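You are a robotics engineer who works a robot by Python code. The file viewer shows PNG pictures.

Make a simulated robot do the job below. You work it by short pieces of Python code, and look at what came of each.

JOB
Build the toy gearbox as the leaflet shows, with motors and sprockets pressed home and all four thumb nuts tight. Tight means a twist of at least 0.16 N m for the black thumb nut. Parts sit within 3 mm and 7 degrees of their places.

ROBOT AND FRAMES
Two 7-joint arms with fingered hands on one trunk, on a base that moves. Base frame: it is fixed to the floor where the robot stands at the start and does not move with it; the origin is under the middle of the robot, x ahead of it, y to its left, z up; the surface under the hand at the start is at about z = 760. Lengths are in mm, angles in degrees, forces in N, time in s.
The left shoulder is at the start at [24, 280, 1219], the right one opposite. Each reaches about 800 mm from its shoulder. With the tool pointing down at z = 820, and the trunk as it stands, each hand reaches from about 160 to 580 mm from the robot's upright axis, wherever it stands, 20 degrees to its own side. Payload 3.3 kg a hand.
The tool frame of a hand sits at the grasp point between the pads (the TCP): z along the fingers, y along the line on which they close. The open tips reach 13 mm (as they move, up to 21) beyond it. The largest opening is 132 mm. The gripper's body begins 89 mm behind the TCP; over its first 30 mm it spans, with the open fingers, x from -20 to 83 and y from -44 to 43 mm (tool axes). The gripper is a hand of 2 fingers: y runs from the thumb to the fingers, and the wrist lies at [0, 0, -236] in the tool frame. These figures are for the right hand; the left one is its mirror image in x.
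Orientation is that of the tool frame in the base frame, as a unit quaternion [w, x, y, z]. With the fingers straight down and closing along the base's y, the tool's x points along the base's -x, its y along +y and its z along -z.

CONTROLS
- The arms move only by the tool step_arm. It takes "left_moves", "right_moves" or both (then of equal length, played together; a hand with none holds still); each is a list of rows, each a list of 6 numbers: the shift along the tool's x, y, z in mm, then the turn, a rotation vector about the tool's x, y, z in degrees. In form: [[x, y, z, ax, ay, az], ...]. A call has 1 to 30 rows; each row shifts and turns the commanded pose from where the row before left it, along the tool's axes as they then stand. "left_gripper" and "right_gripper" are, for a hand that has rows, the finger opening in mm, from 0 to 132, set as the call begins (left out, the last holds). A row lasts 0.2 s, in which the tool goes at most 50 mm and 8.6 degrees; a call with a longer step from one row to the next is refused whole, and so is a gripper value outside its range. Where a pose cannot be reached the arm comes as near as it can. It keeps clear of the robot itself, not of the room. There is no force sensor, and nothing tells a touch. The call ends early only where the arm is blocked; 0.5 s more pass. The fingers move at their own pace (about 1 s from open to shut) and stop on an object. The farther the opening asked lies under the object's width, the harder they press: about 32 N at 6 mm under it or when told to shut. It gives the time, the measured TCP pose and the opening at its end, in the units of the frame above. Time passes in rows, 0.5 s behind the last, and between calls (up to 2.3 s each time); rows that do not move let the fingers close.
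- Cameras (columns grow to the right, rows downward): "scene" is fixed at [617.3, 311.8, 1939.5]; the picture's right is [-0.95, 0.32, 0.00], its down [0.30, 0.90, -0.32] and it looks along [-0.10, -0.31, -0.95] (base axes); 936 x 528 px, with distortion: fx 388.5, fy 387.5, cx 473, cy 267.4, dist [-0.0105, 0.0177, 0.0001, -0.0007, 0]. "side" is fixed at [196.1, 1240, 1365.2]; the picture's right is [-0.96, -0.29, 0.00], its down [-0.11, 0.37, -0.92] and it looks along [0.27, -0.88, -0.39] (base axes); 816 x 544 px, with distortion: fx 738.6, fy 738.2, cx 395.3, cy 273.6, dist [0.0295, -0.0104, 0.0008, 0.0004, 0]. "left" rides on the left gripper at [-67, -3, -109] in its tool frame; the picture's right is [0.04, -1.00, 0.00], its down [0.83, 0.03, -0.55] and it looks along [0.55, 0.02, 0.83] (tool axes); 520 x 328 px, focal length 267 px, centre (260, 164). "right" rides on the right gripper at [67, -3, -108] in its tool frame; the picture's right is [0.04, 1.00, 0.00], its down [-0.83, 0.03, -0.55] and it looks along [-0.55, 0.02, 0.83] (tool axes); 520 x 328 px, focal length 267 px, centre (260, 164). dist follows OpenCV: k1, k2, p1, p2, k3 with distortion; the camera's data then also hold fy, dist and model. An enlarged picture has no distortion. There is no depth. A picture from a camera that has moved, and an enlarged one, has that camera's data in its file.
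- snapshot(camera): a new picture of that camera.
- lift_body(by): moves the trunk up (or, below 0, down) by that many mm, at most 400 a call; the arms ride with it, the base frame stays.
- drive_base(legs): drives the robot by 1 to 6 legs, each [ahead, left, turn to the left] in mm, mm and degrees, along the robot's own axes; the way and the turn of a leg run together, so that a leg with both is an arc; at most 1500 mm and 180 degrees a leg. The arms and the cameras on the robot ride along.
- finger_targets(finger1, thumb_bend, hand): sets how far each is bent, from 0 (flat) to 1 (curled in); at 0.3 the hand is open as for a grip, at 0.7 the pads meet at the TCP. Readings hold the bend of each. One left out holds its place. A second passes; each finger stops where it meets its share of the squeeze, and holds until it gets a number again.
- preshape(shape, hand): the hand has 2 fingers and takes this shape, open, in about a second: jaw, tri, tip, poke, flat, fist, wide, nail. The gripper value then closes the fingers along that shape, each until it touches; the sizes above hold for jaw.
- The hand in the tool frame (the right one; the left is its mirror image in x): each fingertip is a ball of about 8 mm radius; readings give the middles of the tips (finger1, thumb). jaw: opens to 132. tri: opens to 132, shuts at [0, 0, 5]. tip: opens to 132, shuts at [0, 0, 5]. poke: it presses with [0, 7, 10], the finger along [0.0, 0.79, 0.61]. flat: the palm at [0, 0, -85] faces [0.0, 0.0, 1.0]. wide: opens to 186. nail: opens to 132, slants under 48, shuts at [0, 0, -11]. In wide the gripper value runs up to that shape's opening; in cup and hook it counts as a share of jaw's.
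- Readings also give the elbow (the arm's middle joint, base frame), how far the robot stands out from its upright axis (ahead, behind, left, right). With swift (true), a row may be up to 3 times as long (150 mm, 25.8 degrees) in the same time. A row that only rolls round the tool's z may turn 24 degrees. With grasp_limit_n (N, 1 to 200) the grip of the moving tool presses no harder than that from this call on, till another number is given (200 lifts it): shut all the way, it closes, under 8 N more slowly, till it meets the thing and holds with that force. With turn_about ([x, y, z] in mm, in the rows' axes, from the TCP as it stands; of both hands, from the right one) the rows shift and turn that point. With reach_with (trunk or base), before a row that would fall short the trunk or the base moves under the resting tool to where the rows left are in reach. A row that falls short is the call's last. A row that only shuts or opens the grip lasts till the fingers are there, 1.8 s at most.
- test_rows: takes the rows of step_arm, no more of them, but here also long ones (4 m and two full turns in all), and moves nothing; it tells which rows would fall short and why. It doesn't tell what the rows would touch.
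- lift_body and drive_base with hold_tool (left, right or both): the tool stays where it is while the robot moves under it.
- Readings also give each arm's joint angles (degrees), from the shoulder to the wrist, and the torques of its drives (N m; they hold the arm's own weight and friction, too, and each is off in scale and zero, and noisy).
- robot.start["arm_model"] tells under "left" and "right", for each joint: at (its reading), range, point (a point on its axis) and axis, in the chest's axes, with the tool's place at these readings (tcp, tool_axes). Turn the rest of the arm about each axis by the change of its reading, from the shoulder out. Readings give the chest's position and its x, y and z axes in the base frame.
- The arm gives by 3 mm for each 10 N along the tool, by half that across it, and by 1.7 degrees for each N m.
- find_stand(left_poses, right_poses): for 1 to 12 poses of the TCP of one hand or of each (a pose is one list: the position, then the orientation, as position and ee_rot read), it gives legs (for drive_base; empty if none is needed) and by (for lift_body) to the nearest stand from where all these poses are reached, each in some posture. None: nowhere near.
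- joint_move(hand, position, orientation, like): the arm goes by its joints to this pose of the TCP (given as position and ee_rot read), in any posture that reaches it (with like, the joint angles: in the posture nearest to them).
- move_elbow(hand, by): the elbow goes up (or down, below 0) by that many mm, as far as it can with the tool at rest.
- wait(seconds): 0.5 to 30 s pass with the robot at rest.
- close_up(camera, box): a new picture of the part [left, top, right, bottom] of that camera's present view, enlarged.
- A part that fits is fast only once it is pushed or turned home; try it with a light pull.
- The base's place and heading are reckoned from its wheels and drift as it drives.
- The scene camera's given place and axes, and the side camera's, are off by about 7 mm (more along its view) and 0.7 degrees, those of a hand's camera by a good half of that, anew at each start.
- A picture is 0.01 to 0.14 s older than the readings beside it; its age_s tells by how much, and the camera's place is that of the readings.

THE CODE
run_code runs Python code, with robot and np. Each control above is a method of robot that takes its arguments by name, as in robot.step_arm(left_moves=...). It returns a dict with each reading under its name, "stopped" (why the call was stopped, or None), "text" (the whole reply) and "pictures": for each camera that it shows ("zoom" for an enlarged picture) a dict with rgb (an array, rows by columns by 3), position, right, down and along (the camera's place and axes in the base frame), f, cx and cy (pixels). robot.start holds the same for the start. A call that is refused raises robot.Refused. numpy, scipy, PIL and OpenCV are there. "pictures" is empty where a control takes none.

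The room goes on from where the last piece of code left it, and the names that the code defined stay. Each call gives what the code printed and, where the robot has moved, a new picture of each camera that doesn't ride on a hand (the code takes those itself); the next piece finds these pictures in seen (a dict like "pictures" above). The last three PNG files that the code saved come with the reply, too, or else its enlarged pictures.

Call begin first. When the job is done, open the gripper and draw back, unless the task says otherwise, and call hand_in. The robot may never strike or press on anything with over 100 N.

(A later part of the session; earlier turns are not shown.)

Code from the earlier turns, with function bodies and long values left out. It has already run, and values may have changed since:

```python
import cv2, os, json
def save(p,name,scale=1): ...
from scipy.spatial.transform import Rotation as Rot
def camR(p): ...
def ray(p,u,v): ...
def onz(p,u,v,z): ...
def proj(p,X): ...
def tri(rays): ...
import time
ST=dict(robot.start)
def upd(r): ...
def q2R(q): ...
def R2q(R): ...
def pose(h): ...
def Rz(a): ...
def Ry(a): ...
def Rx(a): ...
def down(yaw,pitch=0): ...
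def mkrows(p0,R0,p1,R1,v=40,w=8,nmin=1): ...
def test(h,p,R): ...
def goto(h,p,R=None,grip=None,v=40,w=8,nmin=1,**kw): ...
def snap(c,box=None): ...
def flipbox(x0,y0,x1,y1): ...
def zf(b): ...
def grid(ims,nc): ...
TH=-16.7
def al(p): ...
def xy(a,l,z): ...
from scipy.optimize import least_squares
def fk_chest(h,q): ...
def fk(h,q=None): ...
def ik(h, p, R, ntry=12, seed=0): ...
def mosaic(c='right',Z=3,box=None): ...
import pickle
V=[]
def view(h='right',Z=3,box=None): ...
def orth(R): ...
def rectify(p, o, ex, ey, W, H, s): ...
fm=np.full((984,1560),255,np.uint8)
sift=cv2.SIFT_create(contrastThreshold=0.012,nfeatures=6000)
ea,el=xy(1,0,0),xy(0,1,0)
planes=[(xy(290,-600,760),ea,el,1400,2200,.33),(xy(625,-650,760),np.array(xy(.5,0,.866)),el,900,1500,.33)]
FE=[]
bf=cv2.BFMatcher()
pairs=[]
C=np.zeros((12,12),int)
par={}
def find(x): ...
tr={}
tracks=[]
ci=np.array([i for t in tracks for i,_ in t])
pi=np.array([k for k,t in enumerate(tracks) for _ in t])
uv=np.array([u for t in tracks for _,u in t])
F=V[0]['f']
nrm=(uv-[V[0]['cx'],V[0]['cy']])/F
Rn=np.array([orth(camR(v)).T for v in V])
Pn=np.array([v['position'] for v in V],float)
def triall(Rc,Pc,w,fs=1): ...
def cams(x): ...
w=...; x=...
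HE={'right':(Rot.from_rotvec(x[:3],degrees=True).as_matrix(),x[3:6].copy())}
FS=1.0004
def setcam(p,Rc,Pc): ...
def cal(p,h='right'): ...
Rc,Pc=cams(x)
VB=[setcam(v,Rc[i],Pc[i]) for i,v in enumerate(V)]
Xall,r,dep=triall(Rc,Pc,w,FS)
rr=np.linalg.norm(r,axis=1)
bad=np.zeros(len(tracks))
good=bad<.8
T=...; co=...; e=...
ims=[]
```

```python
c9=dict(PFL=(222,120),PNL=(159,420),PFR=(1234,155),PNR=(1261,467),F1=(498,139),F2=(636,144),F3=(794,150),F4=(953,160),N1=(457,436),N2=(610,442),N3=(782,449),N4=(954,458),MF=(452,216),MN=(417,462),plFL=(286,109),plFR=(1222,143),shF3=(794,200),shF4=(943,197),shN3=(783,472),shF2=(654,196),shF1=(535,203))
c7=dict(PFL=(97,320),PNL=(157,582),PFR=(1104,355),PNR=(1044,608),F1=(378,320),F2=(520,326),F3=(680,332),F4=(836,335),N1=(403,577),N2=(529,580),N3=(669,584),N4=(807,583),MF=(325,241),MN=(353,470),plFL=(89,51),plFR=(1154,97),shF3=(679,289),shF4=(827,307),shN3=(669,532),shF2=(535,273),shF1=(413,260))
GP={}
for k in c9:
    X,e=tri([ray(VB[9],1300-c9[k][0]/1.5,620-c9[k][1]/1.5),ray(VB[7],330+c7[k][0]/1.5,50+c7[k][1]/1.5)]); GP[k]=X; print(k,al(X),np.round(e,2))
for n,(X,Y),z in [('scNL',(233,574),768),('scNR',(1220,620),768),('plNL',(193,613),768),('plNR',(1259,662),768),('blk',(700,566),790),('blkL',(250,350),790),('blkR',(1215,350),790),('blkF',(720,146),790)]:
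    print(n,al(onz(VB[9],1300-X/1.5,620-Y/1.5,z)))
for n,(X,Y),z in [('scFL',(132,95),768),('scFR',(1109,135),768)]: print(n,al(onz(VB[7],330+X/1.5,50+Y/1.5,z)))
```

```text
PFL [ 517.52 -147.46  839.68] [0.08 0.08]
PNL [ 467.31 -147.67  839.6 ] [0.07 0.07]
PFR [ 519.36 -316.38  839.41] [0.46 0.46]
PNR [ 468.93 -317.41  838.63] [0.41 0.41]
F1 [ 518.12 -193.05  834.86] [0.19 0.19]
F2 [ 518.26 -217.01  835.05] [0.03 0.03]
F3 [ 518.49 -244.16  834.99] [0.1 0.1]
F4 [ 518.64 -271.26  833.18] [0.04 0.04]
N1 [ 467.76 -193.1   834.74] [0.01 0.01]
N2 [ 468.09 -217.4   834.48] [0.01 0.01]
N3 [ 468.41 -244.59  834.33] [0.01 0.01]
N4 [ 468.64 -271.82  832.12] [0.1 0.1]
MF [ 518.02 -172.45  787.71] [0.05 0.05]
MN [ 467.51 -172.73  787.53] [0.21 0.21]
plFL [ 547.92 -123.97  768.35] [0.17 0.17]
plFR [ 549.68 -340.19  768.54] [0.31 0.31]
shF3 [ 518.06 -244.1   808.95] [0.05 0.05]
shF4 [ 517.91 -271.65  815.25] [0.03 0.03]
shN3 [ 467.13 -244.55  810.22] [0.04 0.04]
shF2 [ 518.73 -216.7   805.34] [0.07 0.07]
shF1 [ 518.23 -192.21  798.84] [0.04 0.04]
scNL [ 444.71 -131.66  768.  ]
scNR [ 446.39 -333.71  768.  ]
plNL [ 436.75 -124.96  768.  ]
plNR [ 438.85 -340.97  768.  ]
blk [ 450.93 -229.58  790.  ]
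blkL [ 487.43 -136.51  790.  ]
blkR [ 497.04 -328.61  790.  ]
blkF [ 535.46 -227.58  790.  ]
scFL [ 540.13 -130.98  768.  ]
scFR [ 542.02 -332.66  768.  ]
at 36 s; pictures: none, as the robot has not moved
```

```python
from scipy.ndimage import map_coordinates
def circ(c,r,n=24,a0=0,a1=360):
    t=np.radians(np.linspace(a0,a1,n,endpoint=(a1-a0<360)))
    return np.c_[c[0]+r*np.cos(t),c[1]+r*np.sin(t),np.full(n,c[2])],np.c_[-np.sin(t),np.cos(t),np.zeros(n)]
def seg(a,b,n=20):
    a=np.array(a,float);b=np.array(b,float); t=np.linspace(0,1,n)[:,None]
    return a+(b-a)*t,np.tile((b-a)/np.linalg.norm(b-a),(n,1))
def sil(c,r,z0,z1,cam,n=8):
    d=np.array(cam[:2])-c[:2]; D=np.linalg.norm(d); a=np.arctan2(d[1],d[0]); b=np.arccos(min(r/D,1))
    o=[seg([c[0]+r*np.cos(a+s*b),c[1]+r*np.sin(a+s*b),z0],[c[0]+r*np.cos(a+s*b),c[1]+r*np.sin(a+s*b),z1],n) for s in(1,-1)]
    return cat(o)
def cat(o): return np.vstack([a for a,_ in o]),np.vstack([b for _,b in o])
def prj(p,X):
    c=(X-p['position'])@camR(p).T; return c[:,:2]/c[:,2:]*p['f']+[p['cx'],p['cy']]
def prep(p):
    if 'g' not in p: p['g']=cv2.GaussianBlur(np.sqrt(p['rgb'].astype(np.float32)+8)*16,(0,0),.7)
    return p['g']
def edges(p,X,T,k,thr=3,mask=None):
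    g=prep(p); u=prj(p,X); t=prj(p,X+.1*T)-u; t/=np.linalg.norm(t,axis=1)[:,None]+1e-12; n=np.c_[-t[:,1],t[:,0]]
    s=np.arange(-k-1,k+1.01,.5); prof=0
    for o in(-1.5,0,1.5):
        P=u[:,None,:]+n[:,None,:]*s[None,:,None]+o*t[:,None,:]-.5
        prof=prof+cv2.remap(g,P[...,0].astype(np.float32),P[...,1].astype(np.float32),cv2.INTER_LINEAR,borderMode=cv2.BORDER_REPLICATE)/3
    G=np.linalg.norm(prof[:,2:]-prof[:,:-2],axis=2)/1.732; s=s[1:-1]
    pk=np.zeros_like(G,bool); pk[:,1:-1]=(G[:,1:-1]>=G[:,:-2])&(G[:,1:-1]>G[:,2:])
    sc=np.where(pk,np.sqrt(G)*np.exp(-.5*(s/(k*.8))**2),0); j=np.clip(sc.argmax(1),1,len(s)-2); i=np.arange(len(u))
    a,b,c=G[i,j-1],G[i,j],G[i,j+1]; d=s[j]+.5*np.clip(.5*(a-c)/(a-2*b+c-1e-9),-1,1)
    H,W=g.shape[:2]; ok=(sc[i,j]>0)&(b>thr)&(u[:,0]>k+3)&(u[:,0]<W-k-3)&(u[:,1]>k+3)&(u[:,1]<H-k-3)
    if mask is None: mask=p.get('mask')
    if mask is not None: ok&=mask[np.clip(u[:,1].astype(int),0,H-1),np.clip(u[:,0].astype(int),0,W-1)]>0
    return u+n*d[:,None],n,ok*np.minimum(b/(3*thr),1),d
def efit(fun,x0,ks=(6,4,2.5,2),prior=None,thr=3):
    # fun(x)-> list of (pic,X,T)
    x=np.array(x0,float)
    for k in ks:
        E=[edges(p,X,T,k,thr) for p,X,T in fun(x)]
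        def f(x):
            r=[((prj(p,X)-e[0])*e[1]).sum(1)*np.sqrt(e[2]) for (p,X,T),e in zip(fun(x),E)]
            r=np.concatenate(r); sg=max(k/4,.4); r=np.sign(r)*sg*np.sqrt(np.log1p((r/sg)**2))
            return r if prior is None else np.r_[r,prior(x)]
        s=least_squares(f,x,max_nfev=12); x=s.x
    E=[edges(p,X,T,ks[-1],thr) for p,X,T in fun(x)]
    d=np.concatenate([e[3][e[2]>0] for e in E]); N=sum(len(e[3]) for e in E)
    return x,dict(med=round(float(np.median(np.abs(d))),2) if len(d) else 9,inl=int((np.abs(d)<.8).sum()),n=N)
def overlay(p,X,sc=1,col=(0,255,0),im=None):
    if im is None: im=cv2.resize(p['rgb'],None,fx=sc,fy=sc,interpolation=cv2.INTER_CUBIC)
    for u in prj(p,X)*sc-.5:
        if np.all(np.abs(u)<1e4): cv2.circle(im,(int(u[0]*16),int(u[1]*16)),16,col,-1,cv2.LINE_AA,4)
    return im
GM=dict(row=25.2,yPL=84.6,yPR=-84.6,yM=59.7,y1=39.3,y2=15.2,y3=-12,y4=-39.2,zP=839.5,zA=834.8,zA4=832.6,zB=787.7,zPl=768.4,plx=55.5,ply=108,bx=42.5,by=96.3,scx=47.7,scy=101,scr=2.5,rM=12,rP=3,rPt=2,rA=2,rAt=1,rB=4,s1=799,s2=804.5,s3=809.5,s4=815,gx=493.3,gy=-232.4,gyaw=.55)
def gmodel(m,cam,use='plate block screw sock post ptip axle atip boss'):
    o=[]; z=m['zPl']
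    for s in(1,-1):
        if 'plate' in use:
            if s*cam[0]<m['plx']: o.append(seg([s*m['plx'],-104,z],[s*m['plx'],104,z],50))
            else: a,b=seg([s*m['plx'],-104,z],[s*m['plx'],104,z],50); o.append((a,b))
            o.append(seg([-52,s*m['ply'],z],[52,s*m['ply'],z],30))
        if 'block' in use:
            o.append(seg([s*m['bx'],-88,m['zB']],[s*m['bx'],88,m['zB']],40)); o.append(seg([-35,s*m['by'],m['zB']],[35,s*m['by'],m['zB']],24))
        xr=s*m['row']
        if 'screw' in use:
            for t in(1,-1): o.append(circ([s*m['scx'],t*m['scy'],z],m['scr'],12))
        if 'sock' in use: o.append(circ([xr,m['yM'],m['zB']],m['rM'],40))
        for k in('yPL','yPR'):
            c=np.array([xr,m[k],m['zP']])
            if 'ptip' in use: o.append(circ(c,m['rPt'],16))
            if 'post' in use: o.append(sil(c,m['rP'],792,828,cam,10))
        for i in(1,2,3,4):
            c=np.array([xr,m['y%d'%i],m['zA4'] if i==4 else m['zA']])
            if 'atip' in use: o.append(circ(c,m['rAt'],10))
            if 'axle' in use: o.append(sil(c,m['rA'],816,831,cam,5))
            if 'boss' in use: o.append(circ([c[0],c[1],m['s%d'%i]],m['rB'],16)); o.append(sil(c,m['rB'],790,797,cam,4))
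    return cat(o)
def toG(p,Rg,og): return setcam(p,Rg.T@camR(p).T,Rg.T@(p['position']-og))
for v in VB: v['mask']=fm; prep(v)
keys=[k for k in GM if k!='yPR']
def fun(x):
    m=dict(zip(keys,x)); m['yPR']=-m['yPL']; Rg=Rz(TH+m['gyaw']); og=xy(m['gx'],m['gy'],0); out=[]
    for v in VB:
        p=toG(v,Rg,og); out.append((p,)+gmodel(m,p['position']))
    return out
x0=np.array([GM[k] for k in keys]); t=time.time()
xg,info=efit(fun,x0,ks=(3,2,2),prior=lambda x:(x-x0)*.3); print(info,time.time()-t)
print({k:round(float(a),2) for k,a in zip(keys,xg)})
o=fun(xg)
save(overlay(o[9][0],o[9][1],1.6)[190:1000,640:2080],'a.png'); save(overlay(o[3][0],o[3][1],1.6)[0:1100,700:1800],'b.png')
```

```text
{'med': 0.21, 'inl': 6608, 'n': 10944} 66.76624608039856
{'row': 25.17, 'yPL': 84.55, 'yM': 59.42, 'y1': 39.25, 'y2': 15.1, 'y3': -12.08, 'y4': -39.25, 'zP': 840.31, 'zA': 834.85, 'zA4': 832.78, 'zB': 788.48, 'zPl': 768.27, 'plx': 55.67, 'ply': 107.86, 'bx': 42.22, 'by': 96.57, 'scx': 47.81, 'scy': 100.78, 'scr': 2.79, 'rM': 12.17, 'rP': 2.93, 'rPt': 1.8, 'rA': 2.03, 'rAt': 0.92, 'rB': 4.18, 's1': 802.53, 's2': 807.93, 's3': 813.44, 's4': 815.86, 'gx': 493.19, 'gy': -232.33, 'gyaw': 0.49}
at 36 s; pictures: a.png, b.png
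```

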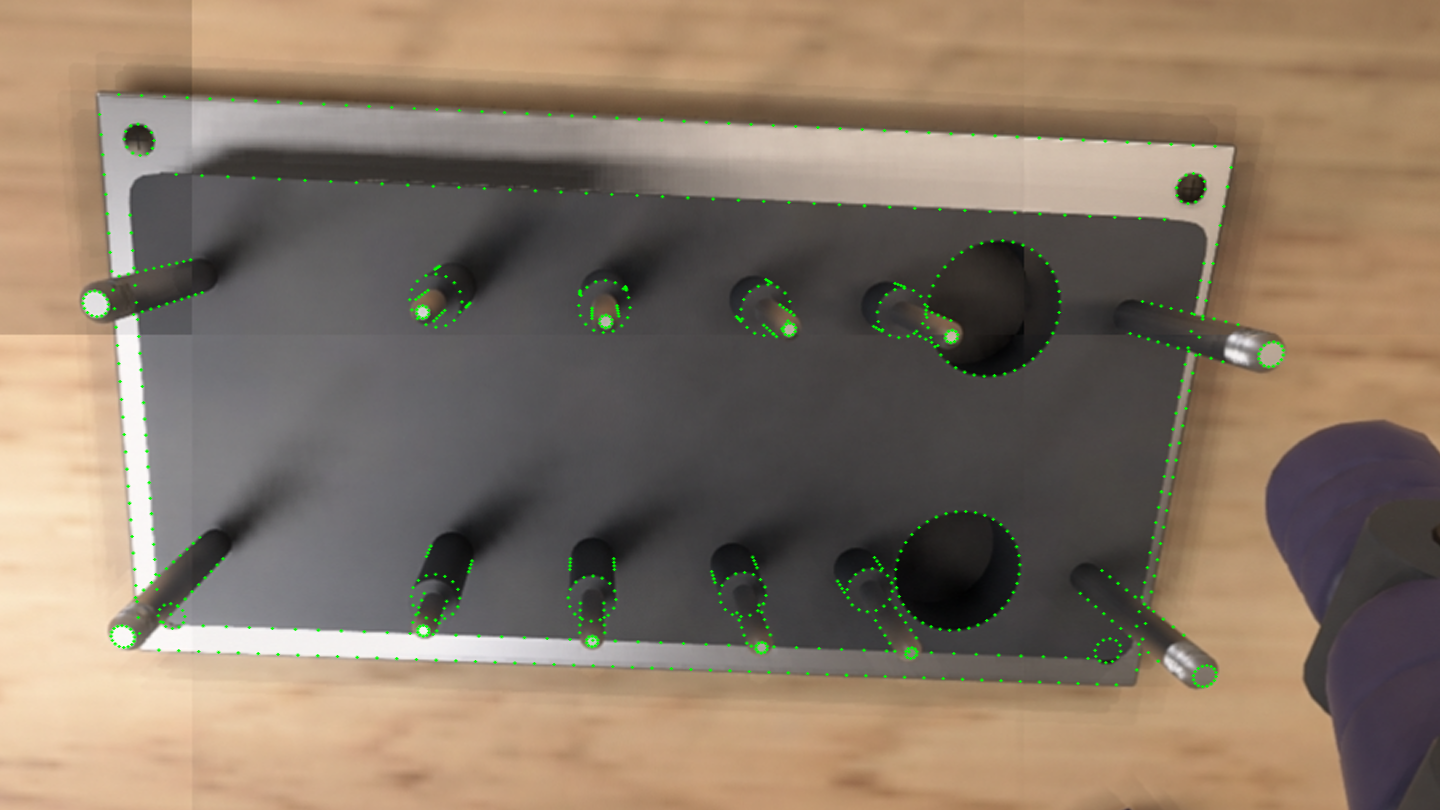

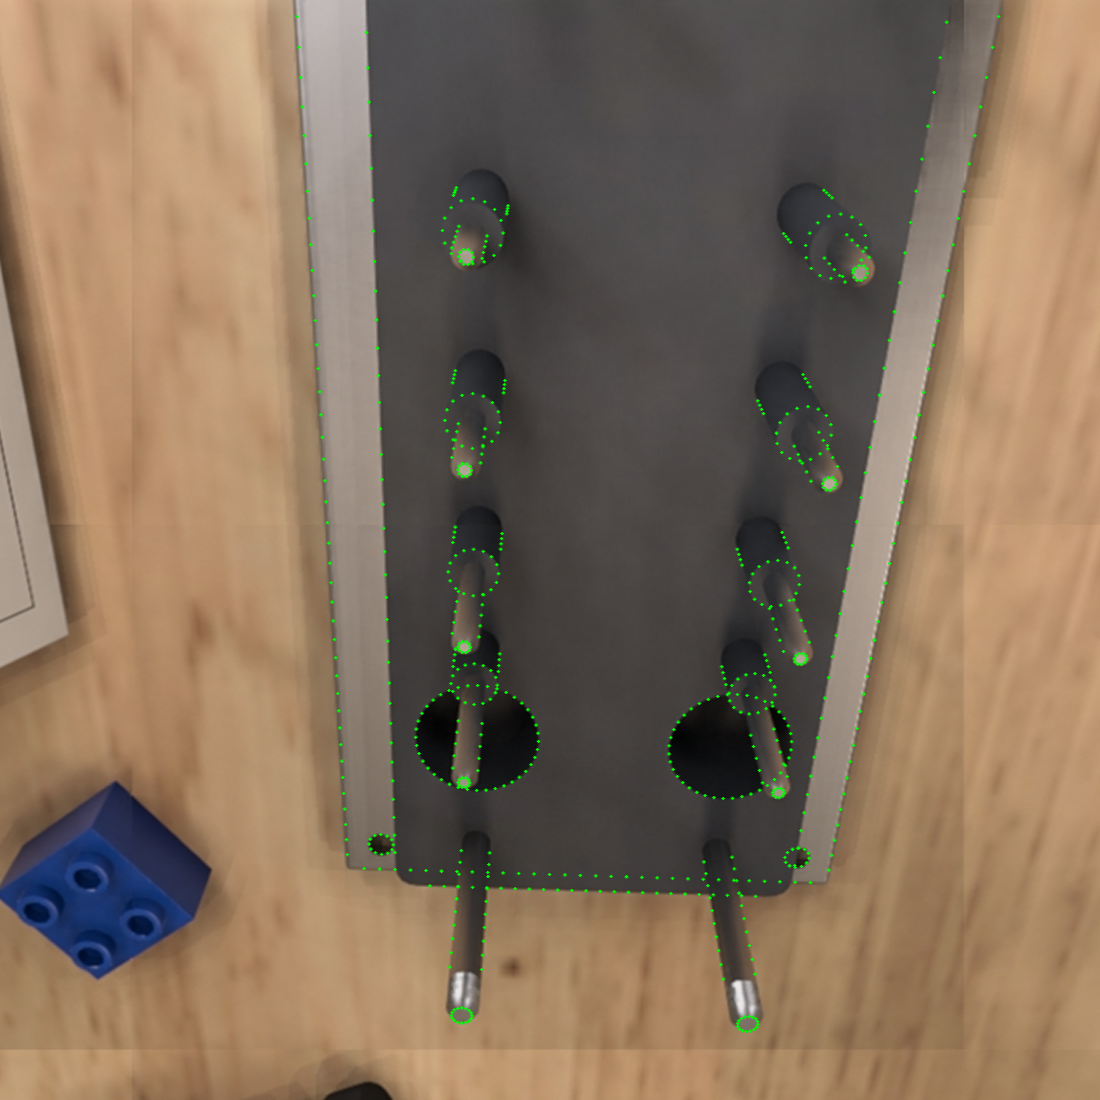

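```python
GM.update({k:float(a) for k,a in zip(keys,xg)}); GM['yPR']=-GM['yPL']; GM['s4']=818.9
# camera in tool frame
Rs=Rot.from_matrix([v['tR'].T@orth(camR(v)).T for v in V]).mean().as_matrix(); ps=np.mean([v['tR'].T@(v['position']-v['tp']) for v in V],0)
CT={'right':(Rs@HE['right'][0],ps+Rs@HE['right'][1])}; CN={'right':(Rs,ps)}; print(CT['right'][1],ps)
def tool_from_cam(p,h='right'):
    R=orth(camR(p)).T@CT[h][0].T; return np.array(p['position'])-R@CT[h][1],R
GW=[Rz(TH+GM['gyaw']),xy(GM['gx'],GM['gy'],0)]   # G frame in the odometry frame
def dcam(p,x):
    R=Rot.from_rotvec(x[:3],degrees=True).as_matrix(); piv=np.array([0,0,810.])
    return setcam(p,R@camR(p).T,R@(p['position']-piv)+piv+x[3:6])
def seams(p):
    return p
GUSE='plate block screw sock post ptip axle atip'
def locG(p,ks=(8,4,2.5,2),use=None,extra=None,sig=(.15,.15,1,3,3,1.)):
    # p: calibrated picture in odometry frame -> picture in G frame
    prep(p); q=toG(p,*GW); X,T=gmodel(GM,q['position'],use or GUSE)
    if extra is not None: X,T=cat([(X,T),extra(q['position'])])
    x,info=efit(lambda x:[(dcam(q,x),X,T)],np.zeros(6),ks,prior=lambda x:x/np.array(sig)*.5)
    o=dcam(q,x); o['X']=X; o['info']=info; o['dx']=x; return o
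def look(h='right',Z=3,box=None): return cal(mosaic(h,Z,box),h)
BOX=(130,0,390,215)
r=goto('right',GW[1]+GW[0]@[25,20,900],down(TH+90.5))
upd(robot.wait(seconds=.5))
log=[]
def meas():
    g=locG(look(box=BOX)); return tool_from_cam(g)+(g,)
t=time.time(); p0,R0,g=meas(); print(time.time()-t,g['info'],g['dx'],p0)
for d in [(0,0,0),(.3,0,0),(.3,0,0),(-.3,0,0),(0,.5,0),(0,-.5,0),(1,1,0),(-1,-1,0),(0,0,10),(0,0,10),(0,0,-10),(0,0,-10),(5,0,0),(0,5,0),(-5,-5,0)]:
    a=pose('right')[0]
    upd(robot.step_arm(right_moves=[list(d)+[0,0,0]]))
    p1,R1,g=meas(); print(d,'cam',R0.T@(p1-p0),'read',pose('right')[1].T@(pose('right')[0]-a),'rot',Rot.from_matrix(R0.T@R1).as_rotvec(degrees=True),g['info']['med']); p0,R0=p1,R1
```

```text
[  59.28   -3.63 -106.2 ] [  66.85   -3.73 -107.83]
goto err right [-0.71 -1.97 -0.3 ] 0.19179551505898462
3.197542905807495 {'med': 0.15, 'inl': 380, 'n': 720} [-0.05  0.06 -0.03  0.77  0.1   1.09] [ 25.54  19.38 900.22]
(0, 0, 0) cam [-0.01 -0.01 -0.02] read [ 0.  -0.  -0.1] rot [ 0.   -0.01  0.03] 0.16
(0.3, 0, 0) cam [-0.   -0.01 -0.01] read [0. 0. 0.] rot [0.   0.   0.01] 0.15
(0.3, 0, 0) cam [ 0.96  0.43 -0.29] read [ 0.63 -0.7  -0.7 ] rot [0.01 0.   0.01] 0.13
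(-0.3, 0, 0) cam [-0.4  -0.21  0.27] read [-0.59 -0.24  0.3 ] rot [-0.01 -0.01 -0.01] 0.16
(0, 0.5, 0) cam [-0.21 -0.04  0.18] read [-0.   0.   0.1] rot [-0.01  0.01 -0.01] 0.15
(0, -0.5, 0) cam [ 0.    0.05 -0.01] read [0. 0. 0.] rot [ 0.    0.   -0.01] 0.15
(1, 1, 0) cam [ 0.41  0.87 -0.6 ] read [-0.36  1.98 -0.8 ] rot [ 0.01 -0.    0.01] 0.16
(-1, -1, 0) cam [-0.43 -1.53  0.23] read [-0.75 -1.14 -0.7 ] rot [-0.04 -0.    0.  ] 0.15
(0, 0, 10) cam [-0.08  0.8  10.25] read [ 0.41  0.38 11.3 ] rot [0.   0.02 0.  ] 0.14
(0, 0, 10) cam [-0.34 -0.95  9.89] read [-0.46 -1.52 10.1 ] rot [ 0.01  0.   -0.02] 0.15
(0, 0, -10) cam [  0.67  -0.27 -11.23] read [ -0.56  -0.58 -11.8 ] rot [ 0.03 -0.01  0.04] 0.17
(0, 0, -10) cam [ -0.62   0.66 -10.18] read [-0.49  1.18 -8.4 ] rot [ 0.04 -0.08 -0.  ] 0.13
(5, 0, 0) cam [ 5.16 -0.9   0.54] read [ 5.83 -1.07 -0.59] rot [-0.05  0.05 -0.03] 0.15
(0, 5, 0) cam [0.43 5.09 0.07] read [1.04 5.01 0.39] rot [ 0.02 -0.    0.05] 0.16
(-5, -5, 0) cam [-5.   -5.4   0.41] read [-4.91 -5.45  0.37] rot [-0.1   0.06 -0.04] 0.14
at 49 s; pictures: scene, side, 320_zoom.png, 321_zoom.png, 322_zoom.png
```

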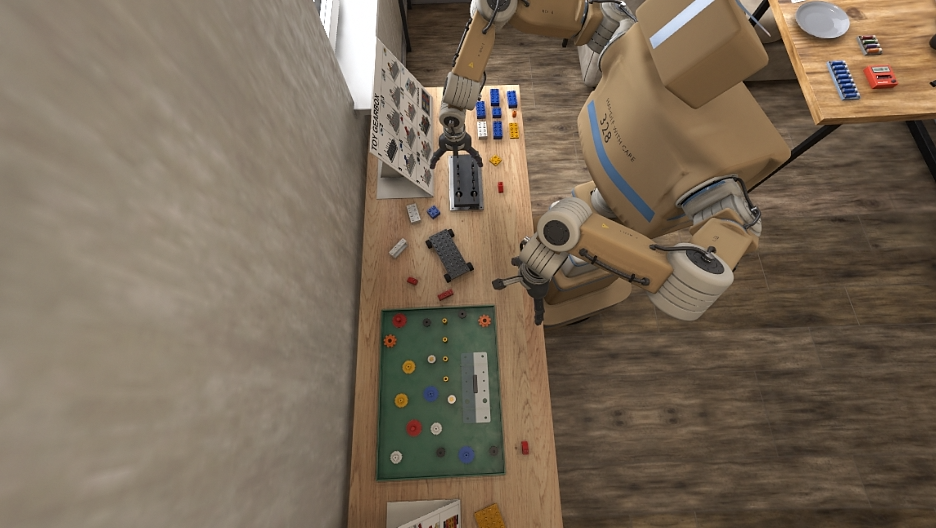

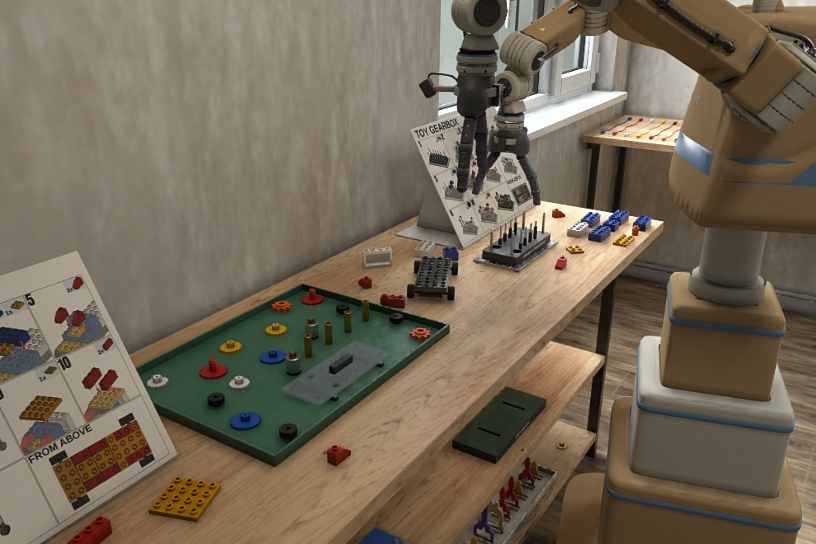

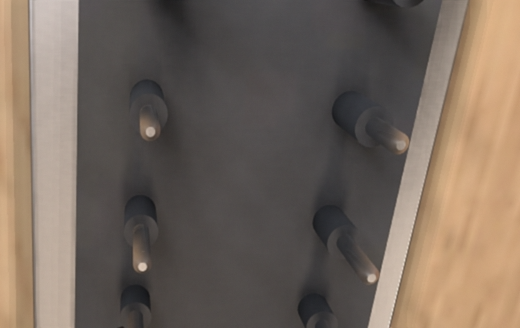

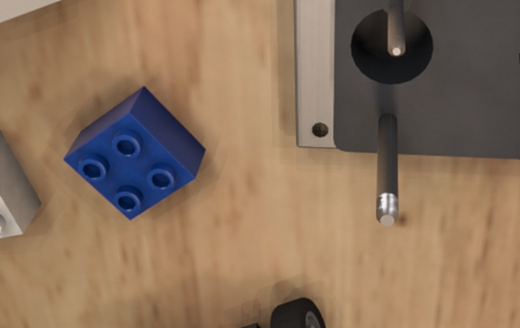

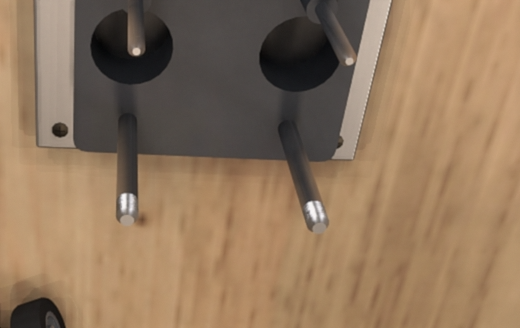

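```python
goto('right',GW[1]+GW[0]@[-60,20,960],down(TH+90.5))
ims=[]
def grip(wd,h='right',**kw): return upd(robot.step_arm(**{h+'_moves':[[0]*6],h+'_gripper':wd},**kw))
def sidez(X,half=75,cam='side'):
    p=robot.start['pictures'][cam]; u=proj(p,X); d=np.linalg.norm(np.array(X)-p['position']); k=half*p['f']/d
    return robot.close_up(camera=cam,box=[u[0]-k*1.5,u[1]-k,u[0]+k*1.5,u[1]+k])['pictures']['zoom']
for sh in['jaw','tip','nail']:
    upd(robot.preshape(shape=sh,hand='right'))
    for wd in[60,40,24,12]:
        grip(wd); print(sh,wd,ST['right_grip_width'],ST['right_fingertips'],ST['right_bend'])
        ims.append(sidez(pose('right')[0]+[0,0,35],90)['rgb'][60:500,220:600])
save(grid(ims,4),'a.png')
```

```text
jaw 60 58.7 [[0.3, 37.0, 5.5], [0.1, -39.0, 5.8]] [0.52, 0.52]
jaw 40 39.3 [[0.5, 27.0, 4.9], [0.2, -28.5, 4.4]] [0.59, 0.58]
jaw 24 23.5 [[0.2, 19.5, 4.2], [-0.5, -19.6, 4.0]] [0.64, 0.63]
jaw 12 11.1 [[0.3, 11.4, 3.6], [0.2, -13.2, 4.0]] [0.68, 0.67]
tip 60 58.8 [[0.3, 36.9, 5.1], [0.4, -38.3, 4.6]] [0.52, 0.52]
tip 40 39.3 [[0.6, 28.0, 4.9], [0.0, -28.8, 5.1]] [0.59, 0.58]
tip 24 25.2 [[-0.1, 18.4, 5.0], [-0.5, -19.6, 3.9]] [0.63, 0.62]
tip 12 12.3 [[-0.5, 11.5, 5.2], [-0.4, -13.7, 4.4]] [0.68, 0.66]
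nail 60 62.2 [[-0.7, 31.7, -3.2], [0.0, -36.3, -0.6]] [0.57, 0.44]
nail 40 45.6 [[0.0, 27.3, -9.2], [-0.5, -29.5, -9.7]] [0.62, 0.41]
nail 24 24.1 [[-0.5, 17.7, -11.6], [0.1, -20.0, -11.6]] [0.7, 0.52]
nail 12 10.2 [[0.4, 12.7, -11.3], [-1.0, -14.3, -10.9]] [0.72, 0.56]
at 69 s; pictures: scene, side, a.png
```

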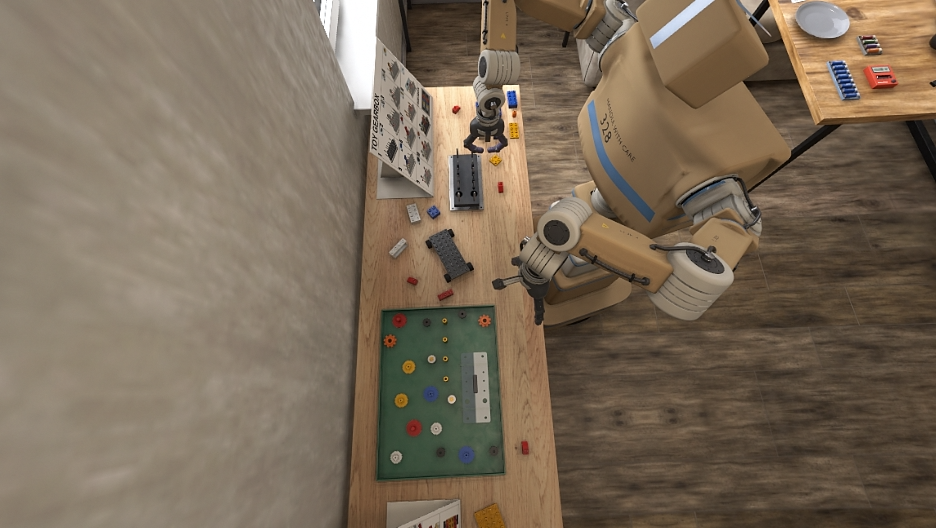

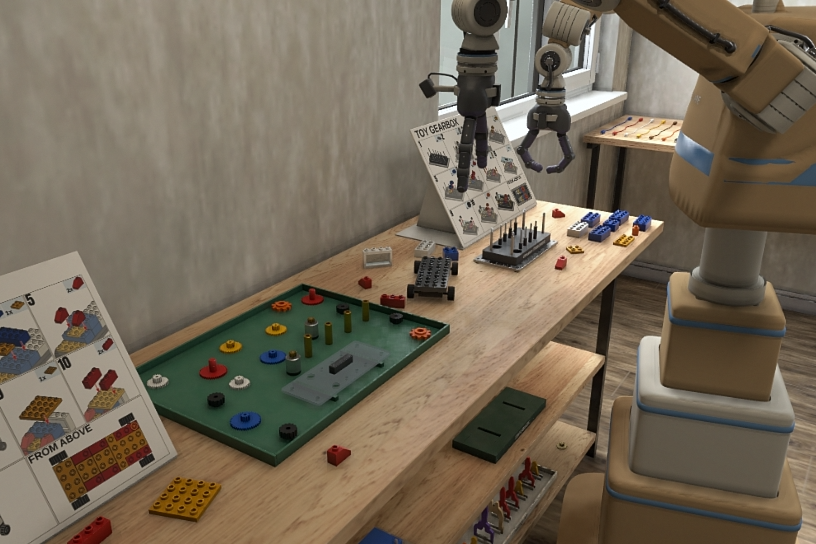

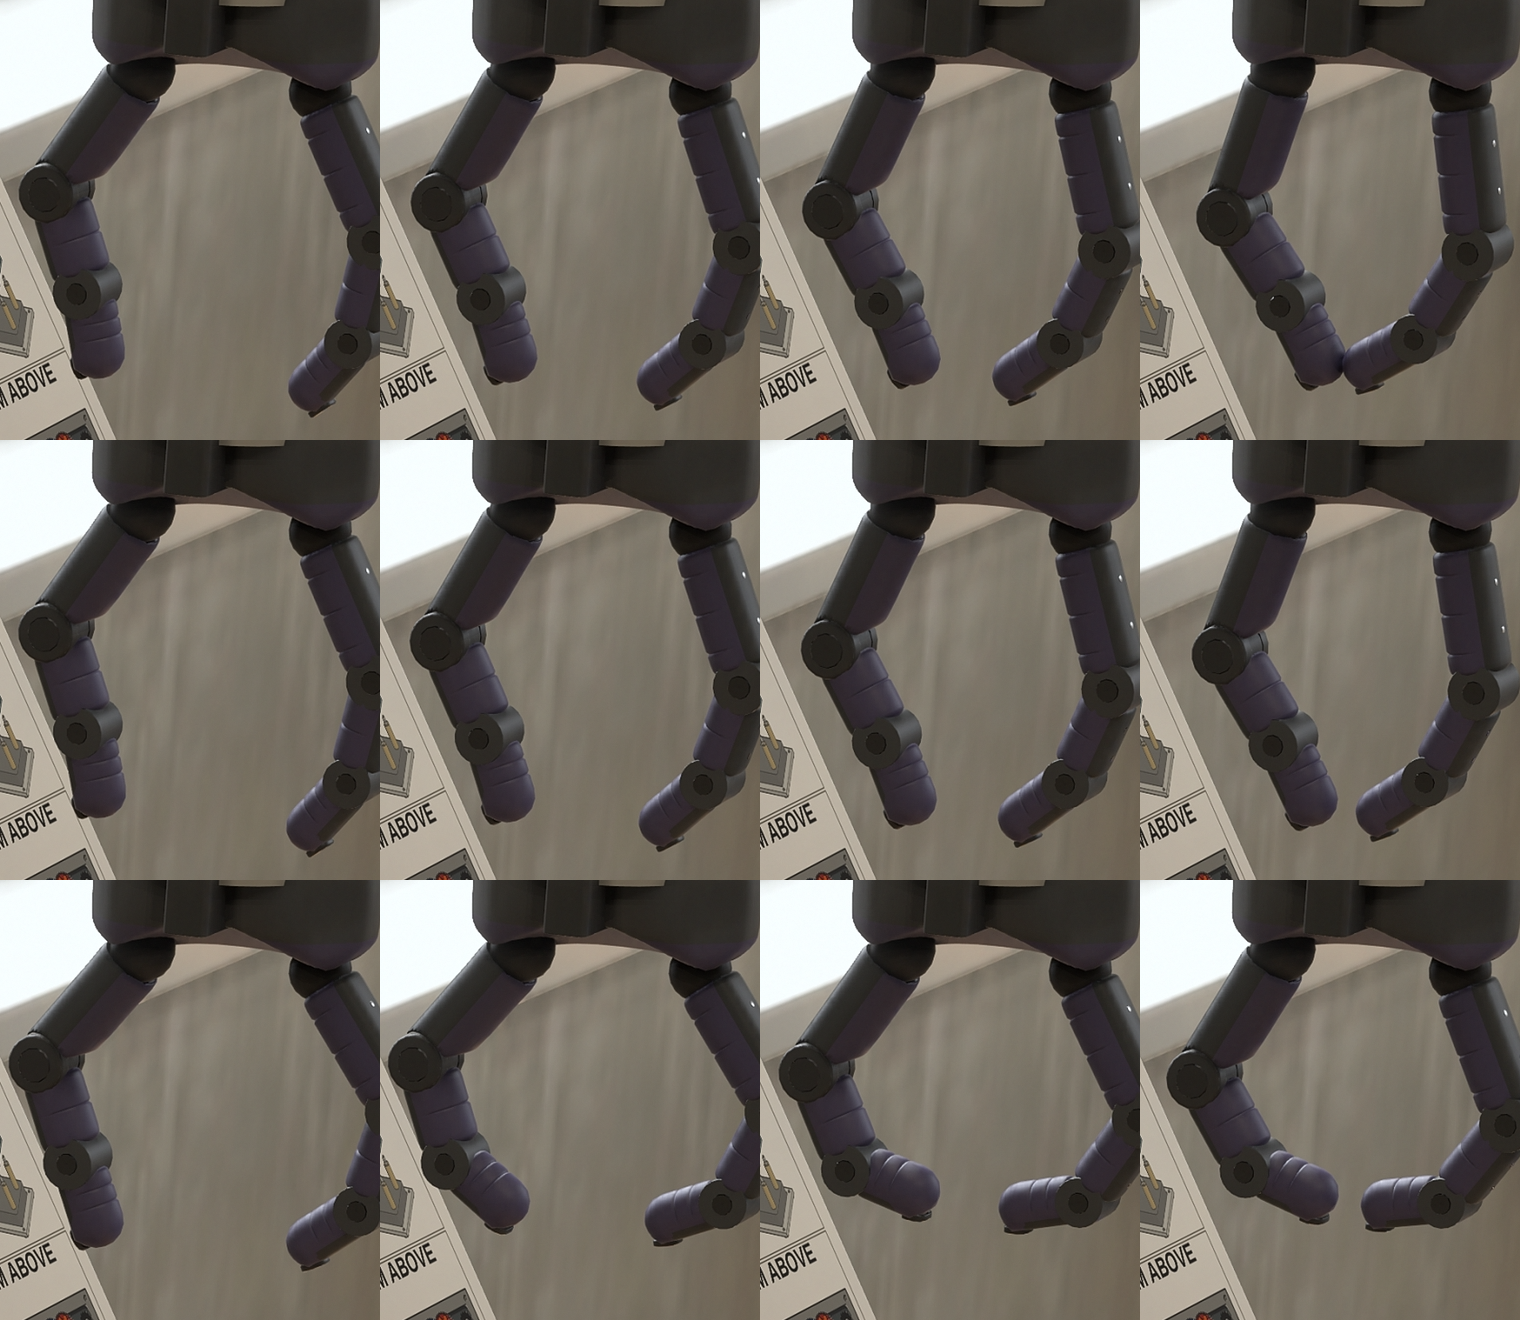

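```python
upd(robot.preshape(shape='jaw',hand='right'))
def rpose():
    x,y,h=ST['robot x, y, heading']; return np.array([x,y,0.]),h
def rob(x,y,z):
    o,h=rpose(); return o+Rz(h)@[x,y,z]
def drive_to(a,l,phi):
    o,h=rpose(); tgt=xy(a,l,0); dh=TH+phi-h; legs=[]
    d=Rz(-h)@(tgt-o)
    if np.linalg.norm(d)>8: legs.append([float(d[0]),float(d[1]),0.])
    if abs(dh)>1: legs.append([0.,0.,float(dh)])
    if legs: upd(robot.drive_base(legs=legs))
    o,h=rpose(); print('stand',al(o)[:2],round(h-TH,1))
HOME=(al(rpose()[0])[0],al(rpose()[0])[1],rpose()[1]-TH); print(HOME)
goto('right',rob(390,-320,960),down(rpose()[1]+0),grip=132)
drive_to(25,280,60)
print(al(pose('right')[0]),ST['right_joint angles'])
TV=[]
for a,l,z,yaw in[(590,360,930,60),(590,460,930,90),(640,300,930,0)]:
    print(test('right',xy(a,l,z),down(TH+yaw))[:200])
```

```text
(np.float64(26.05438311313831), np.float64(-114.33538000371456), 16.4)
stand [ 19.26 277.54] 60.1
[487.14 459.36 961.1 ] [115.9, 42.4, -117.2, 106.1, -75.0, 14.2, 61.5]
every row is in reach
right fingertips at the last pose, as now bent (base frame): [[618.0, 229.0, 925.0], [721.0, 121.0, 926.0]]
every row is in reach
right fingertips at the last pose, as now bent (base frame): [[627.0, 292.0, 924.0], [770.0, 249.0, 926.0]]
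every row is in reach
right fingertips at the last pose, as now bent (base frame): [[721.0, 174.0, 925.0], [678.0, 32.0, 926.0]]
at 77 s; pictures: scene, side
```

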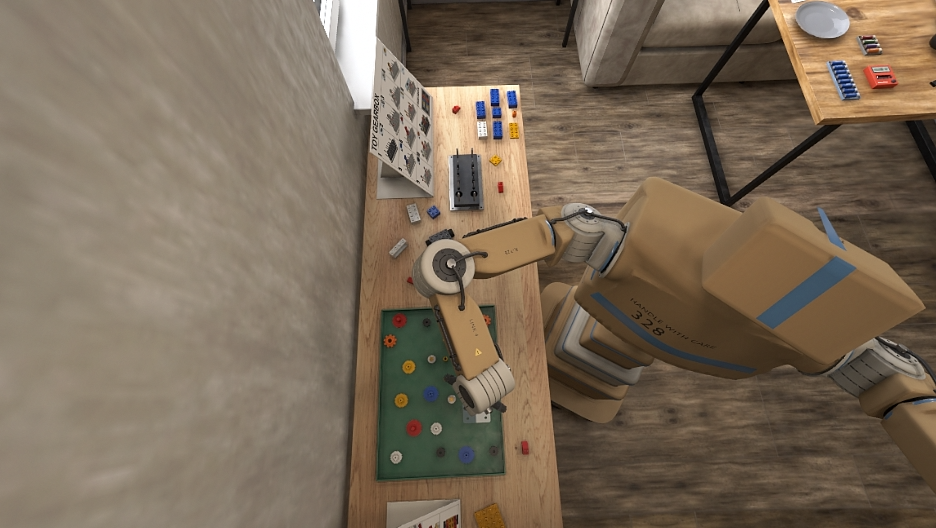

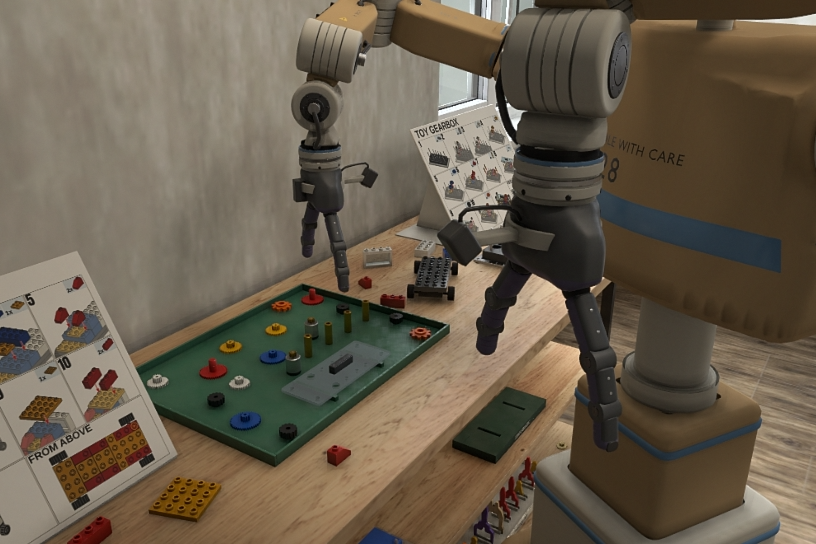

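```python
TV=[]
for a,l,z,yaw in[(500,440,900,90),(590,460,880,90),(600,400,880,0),(640,300,880,0),(620,300,880,90),(540,330,880,180)]:
    t=test('right',xy(a,l,z),down(TH+yaw))
    if not t.startswith('every'): print(a,l,t); continue
    goto('right',xy(a,l,z),down(TH+yaw)); TV.append(cal(view())); print(ST['right_joint angles'])
save(TV[0]['rgb'][::-1,::-1],'a.png'); save(TV[2]['rgb'][::-1,::-1],'b.png'); save(TV[4]['rgb'][::-1,::-1],'c.png')
```

```text
[109.4, 45.3, -122.5, 106.0, -68.0, 7.1, 28.6]
goto err right [-1.3   0.54  1.6 ] 0.17567544854224296
[105.0, 42.5, -126.6, 79.9, -64.6, 14.4, 7.6]
[100.1, 56.0, -114.9, 87.9, -72.7, 5.5, 91.2]
goto err right [-2.41 -0.14  1.6 ] 0.14821434584959856
[105.2, 74.3, -115.7, 92.9, -77.6, 3.1, 78.2]
goto err right [ 1.74  1.52 -2.3 ] 0.2577214513073747
[103.3, 74.4, -115.6, 97.4, -76.0, 1.4, -7.3]
goto err right [-1.55  0.19  1.4 ] 0.4889124381781732
[109.0, 69.9, -118.8, 118.1, -76.6, -0.8, -73.3]
at 93 s; pictures: scene, side, a.png, b.png, c.png
```

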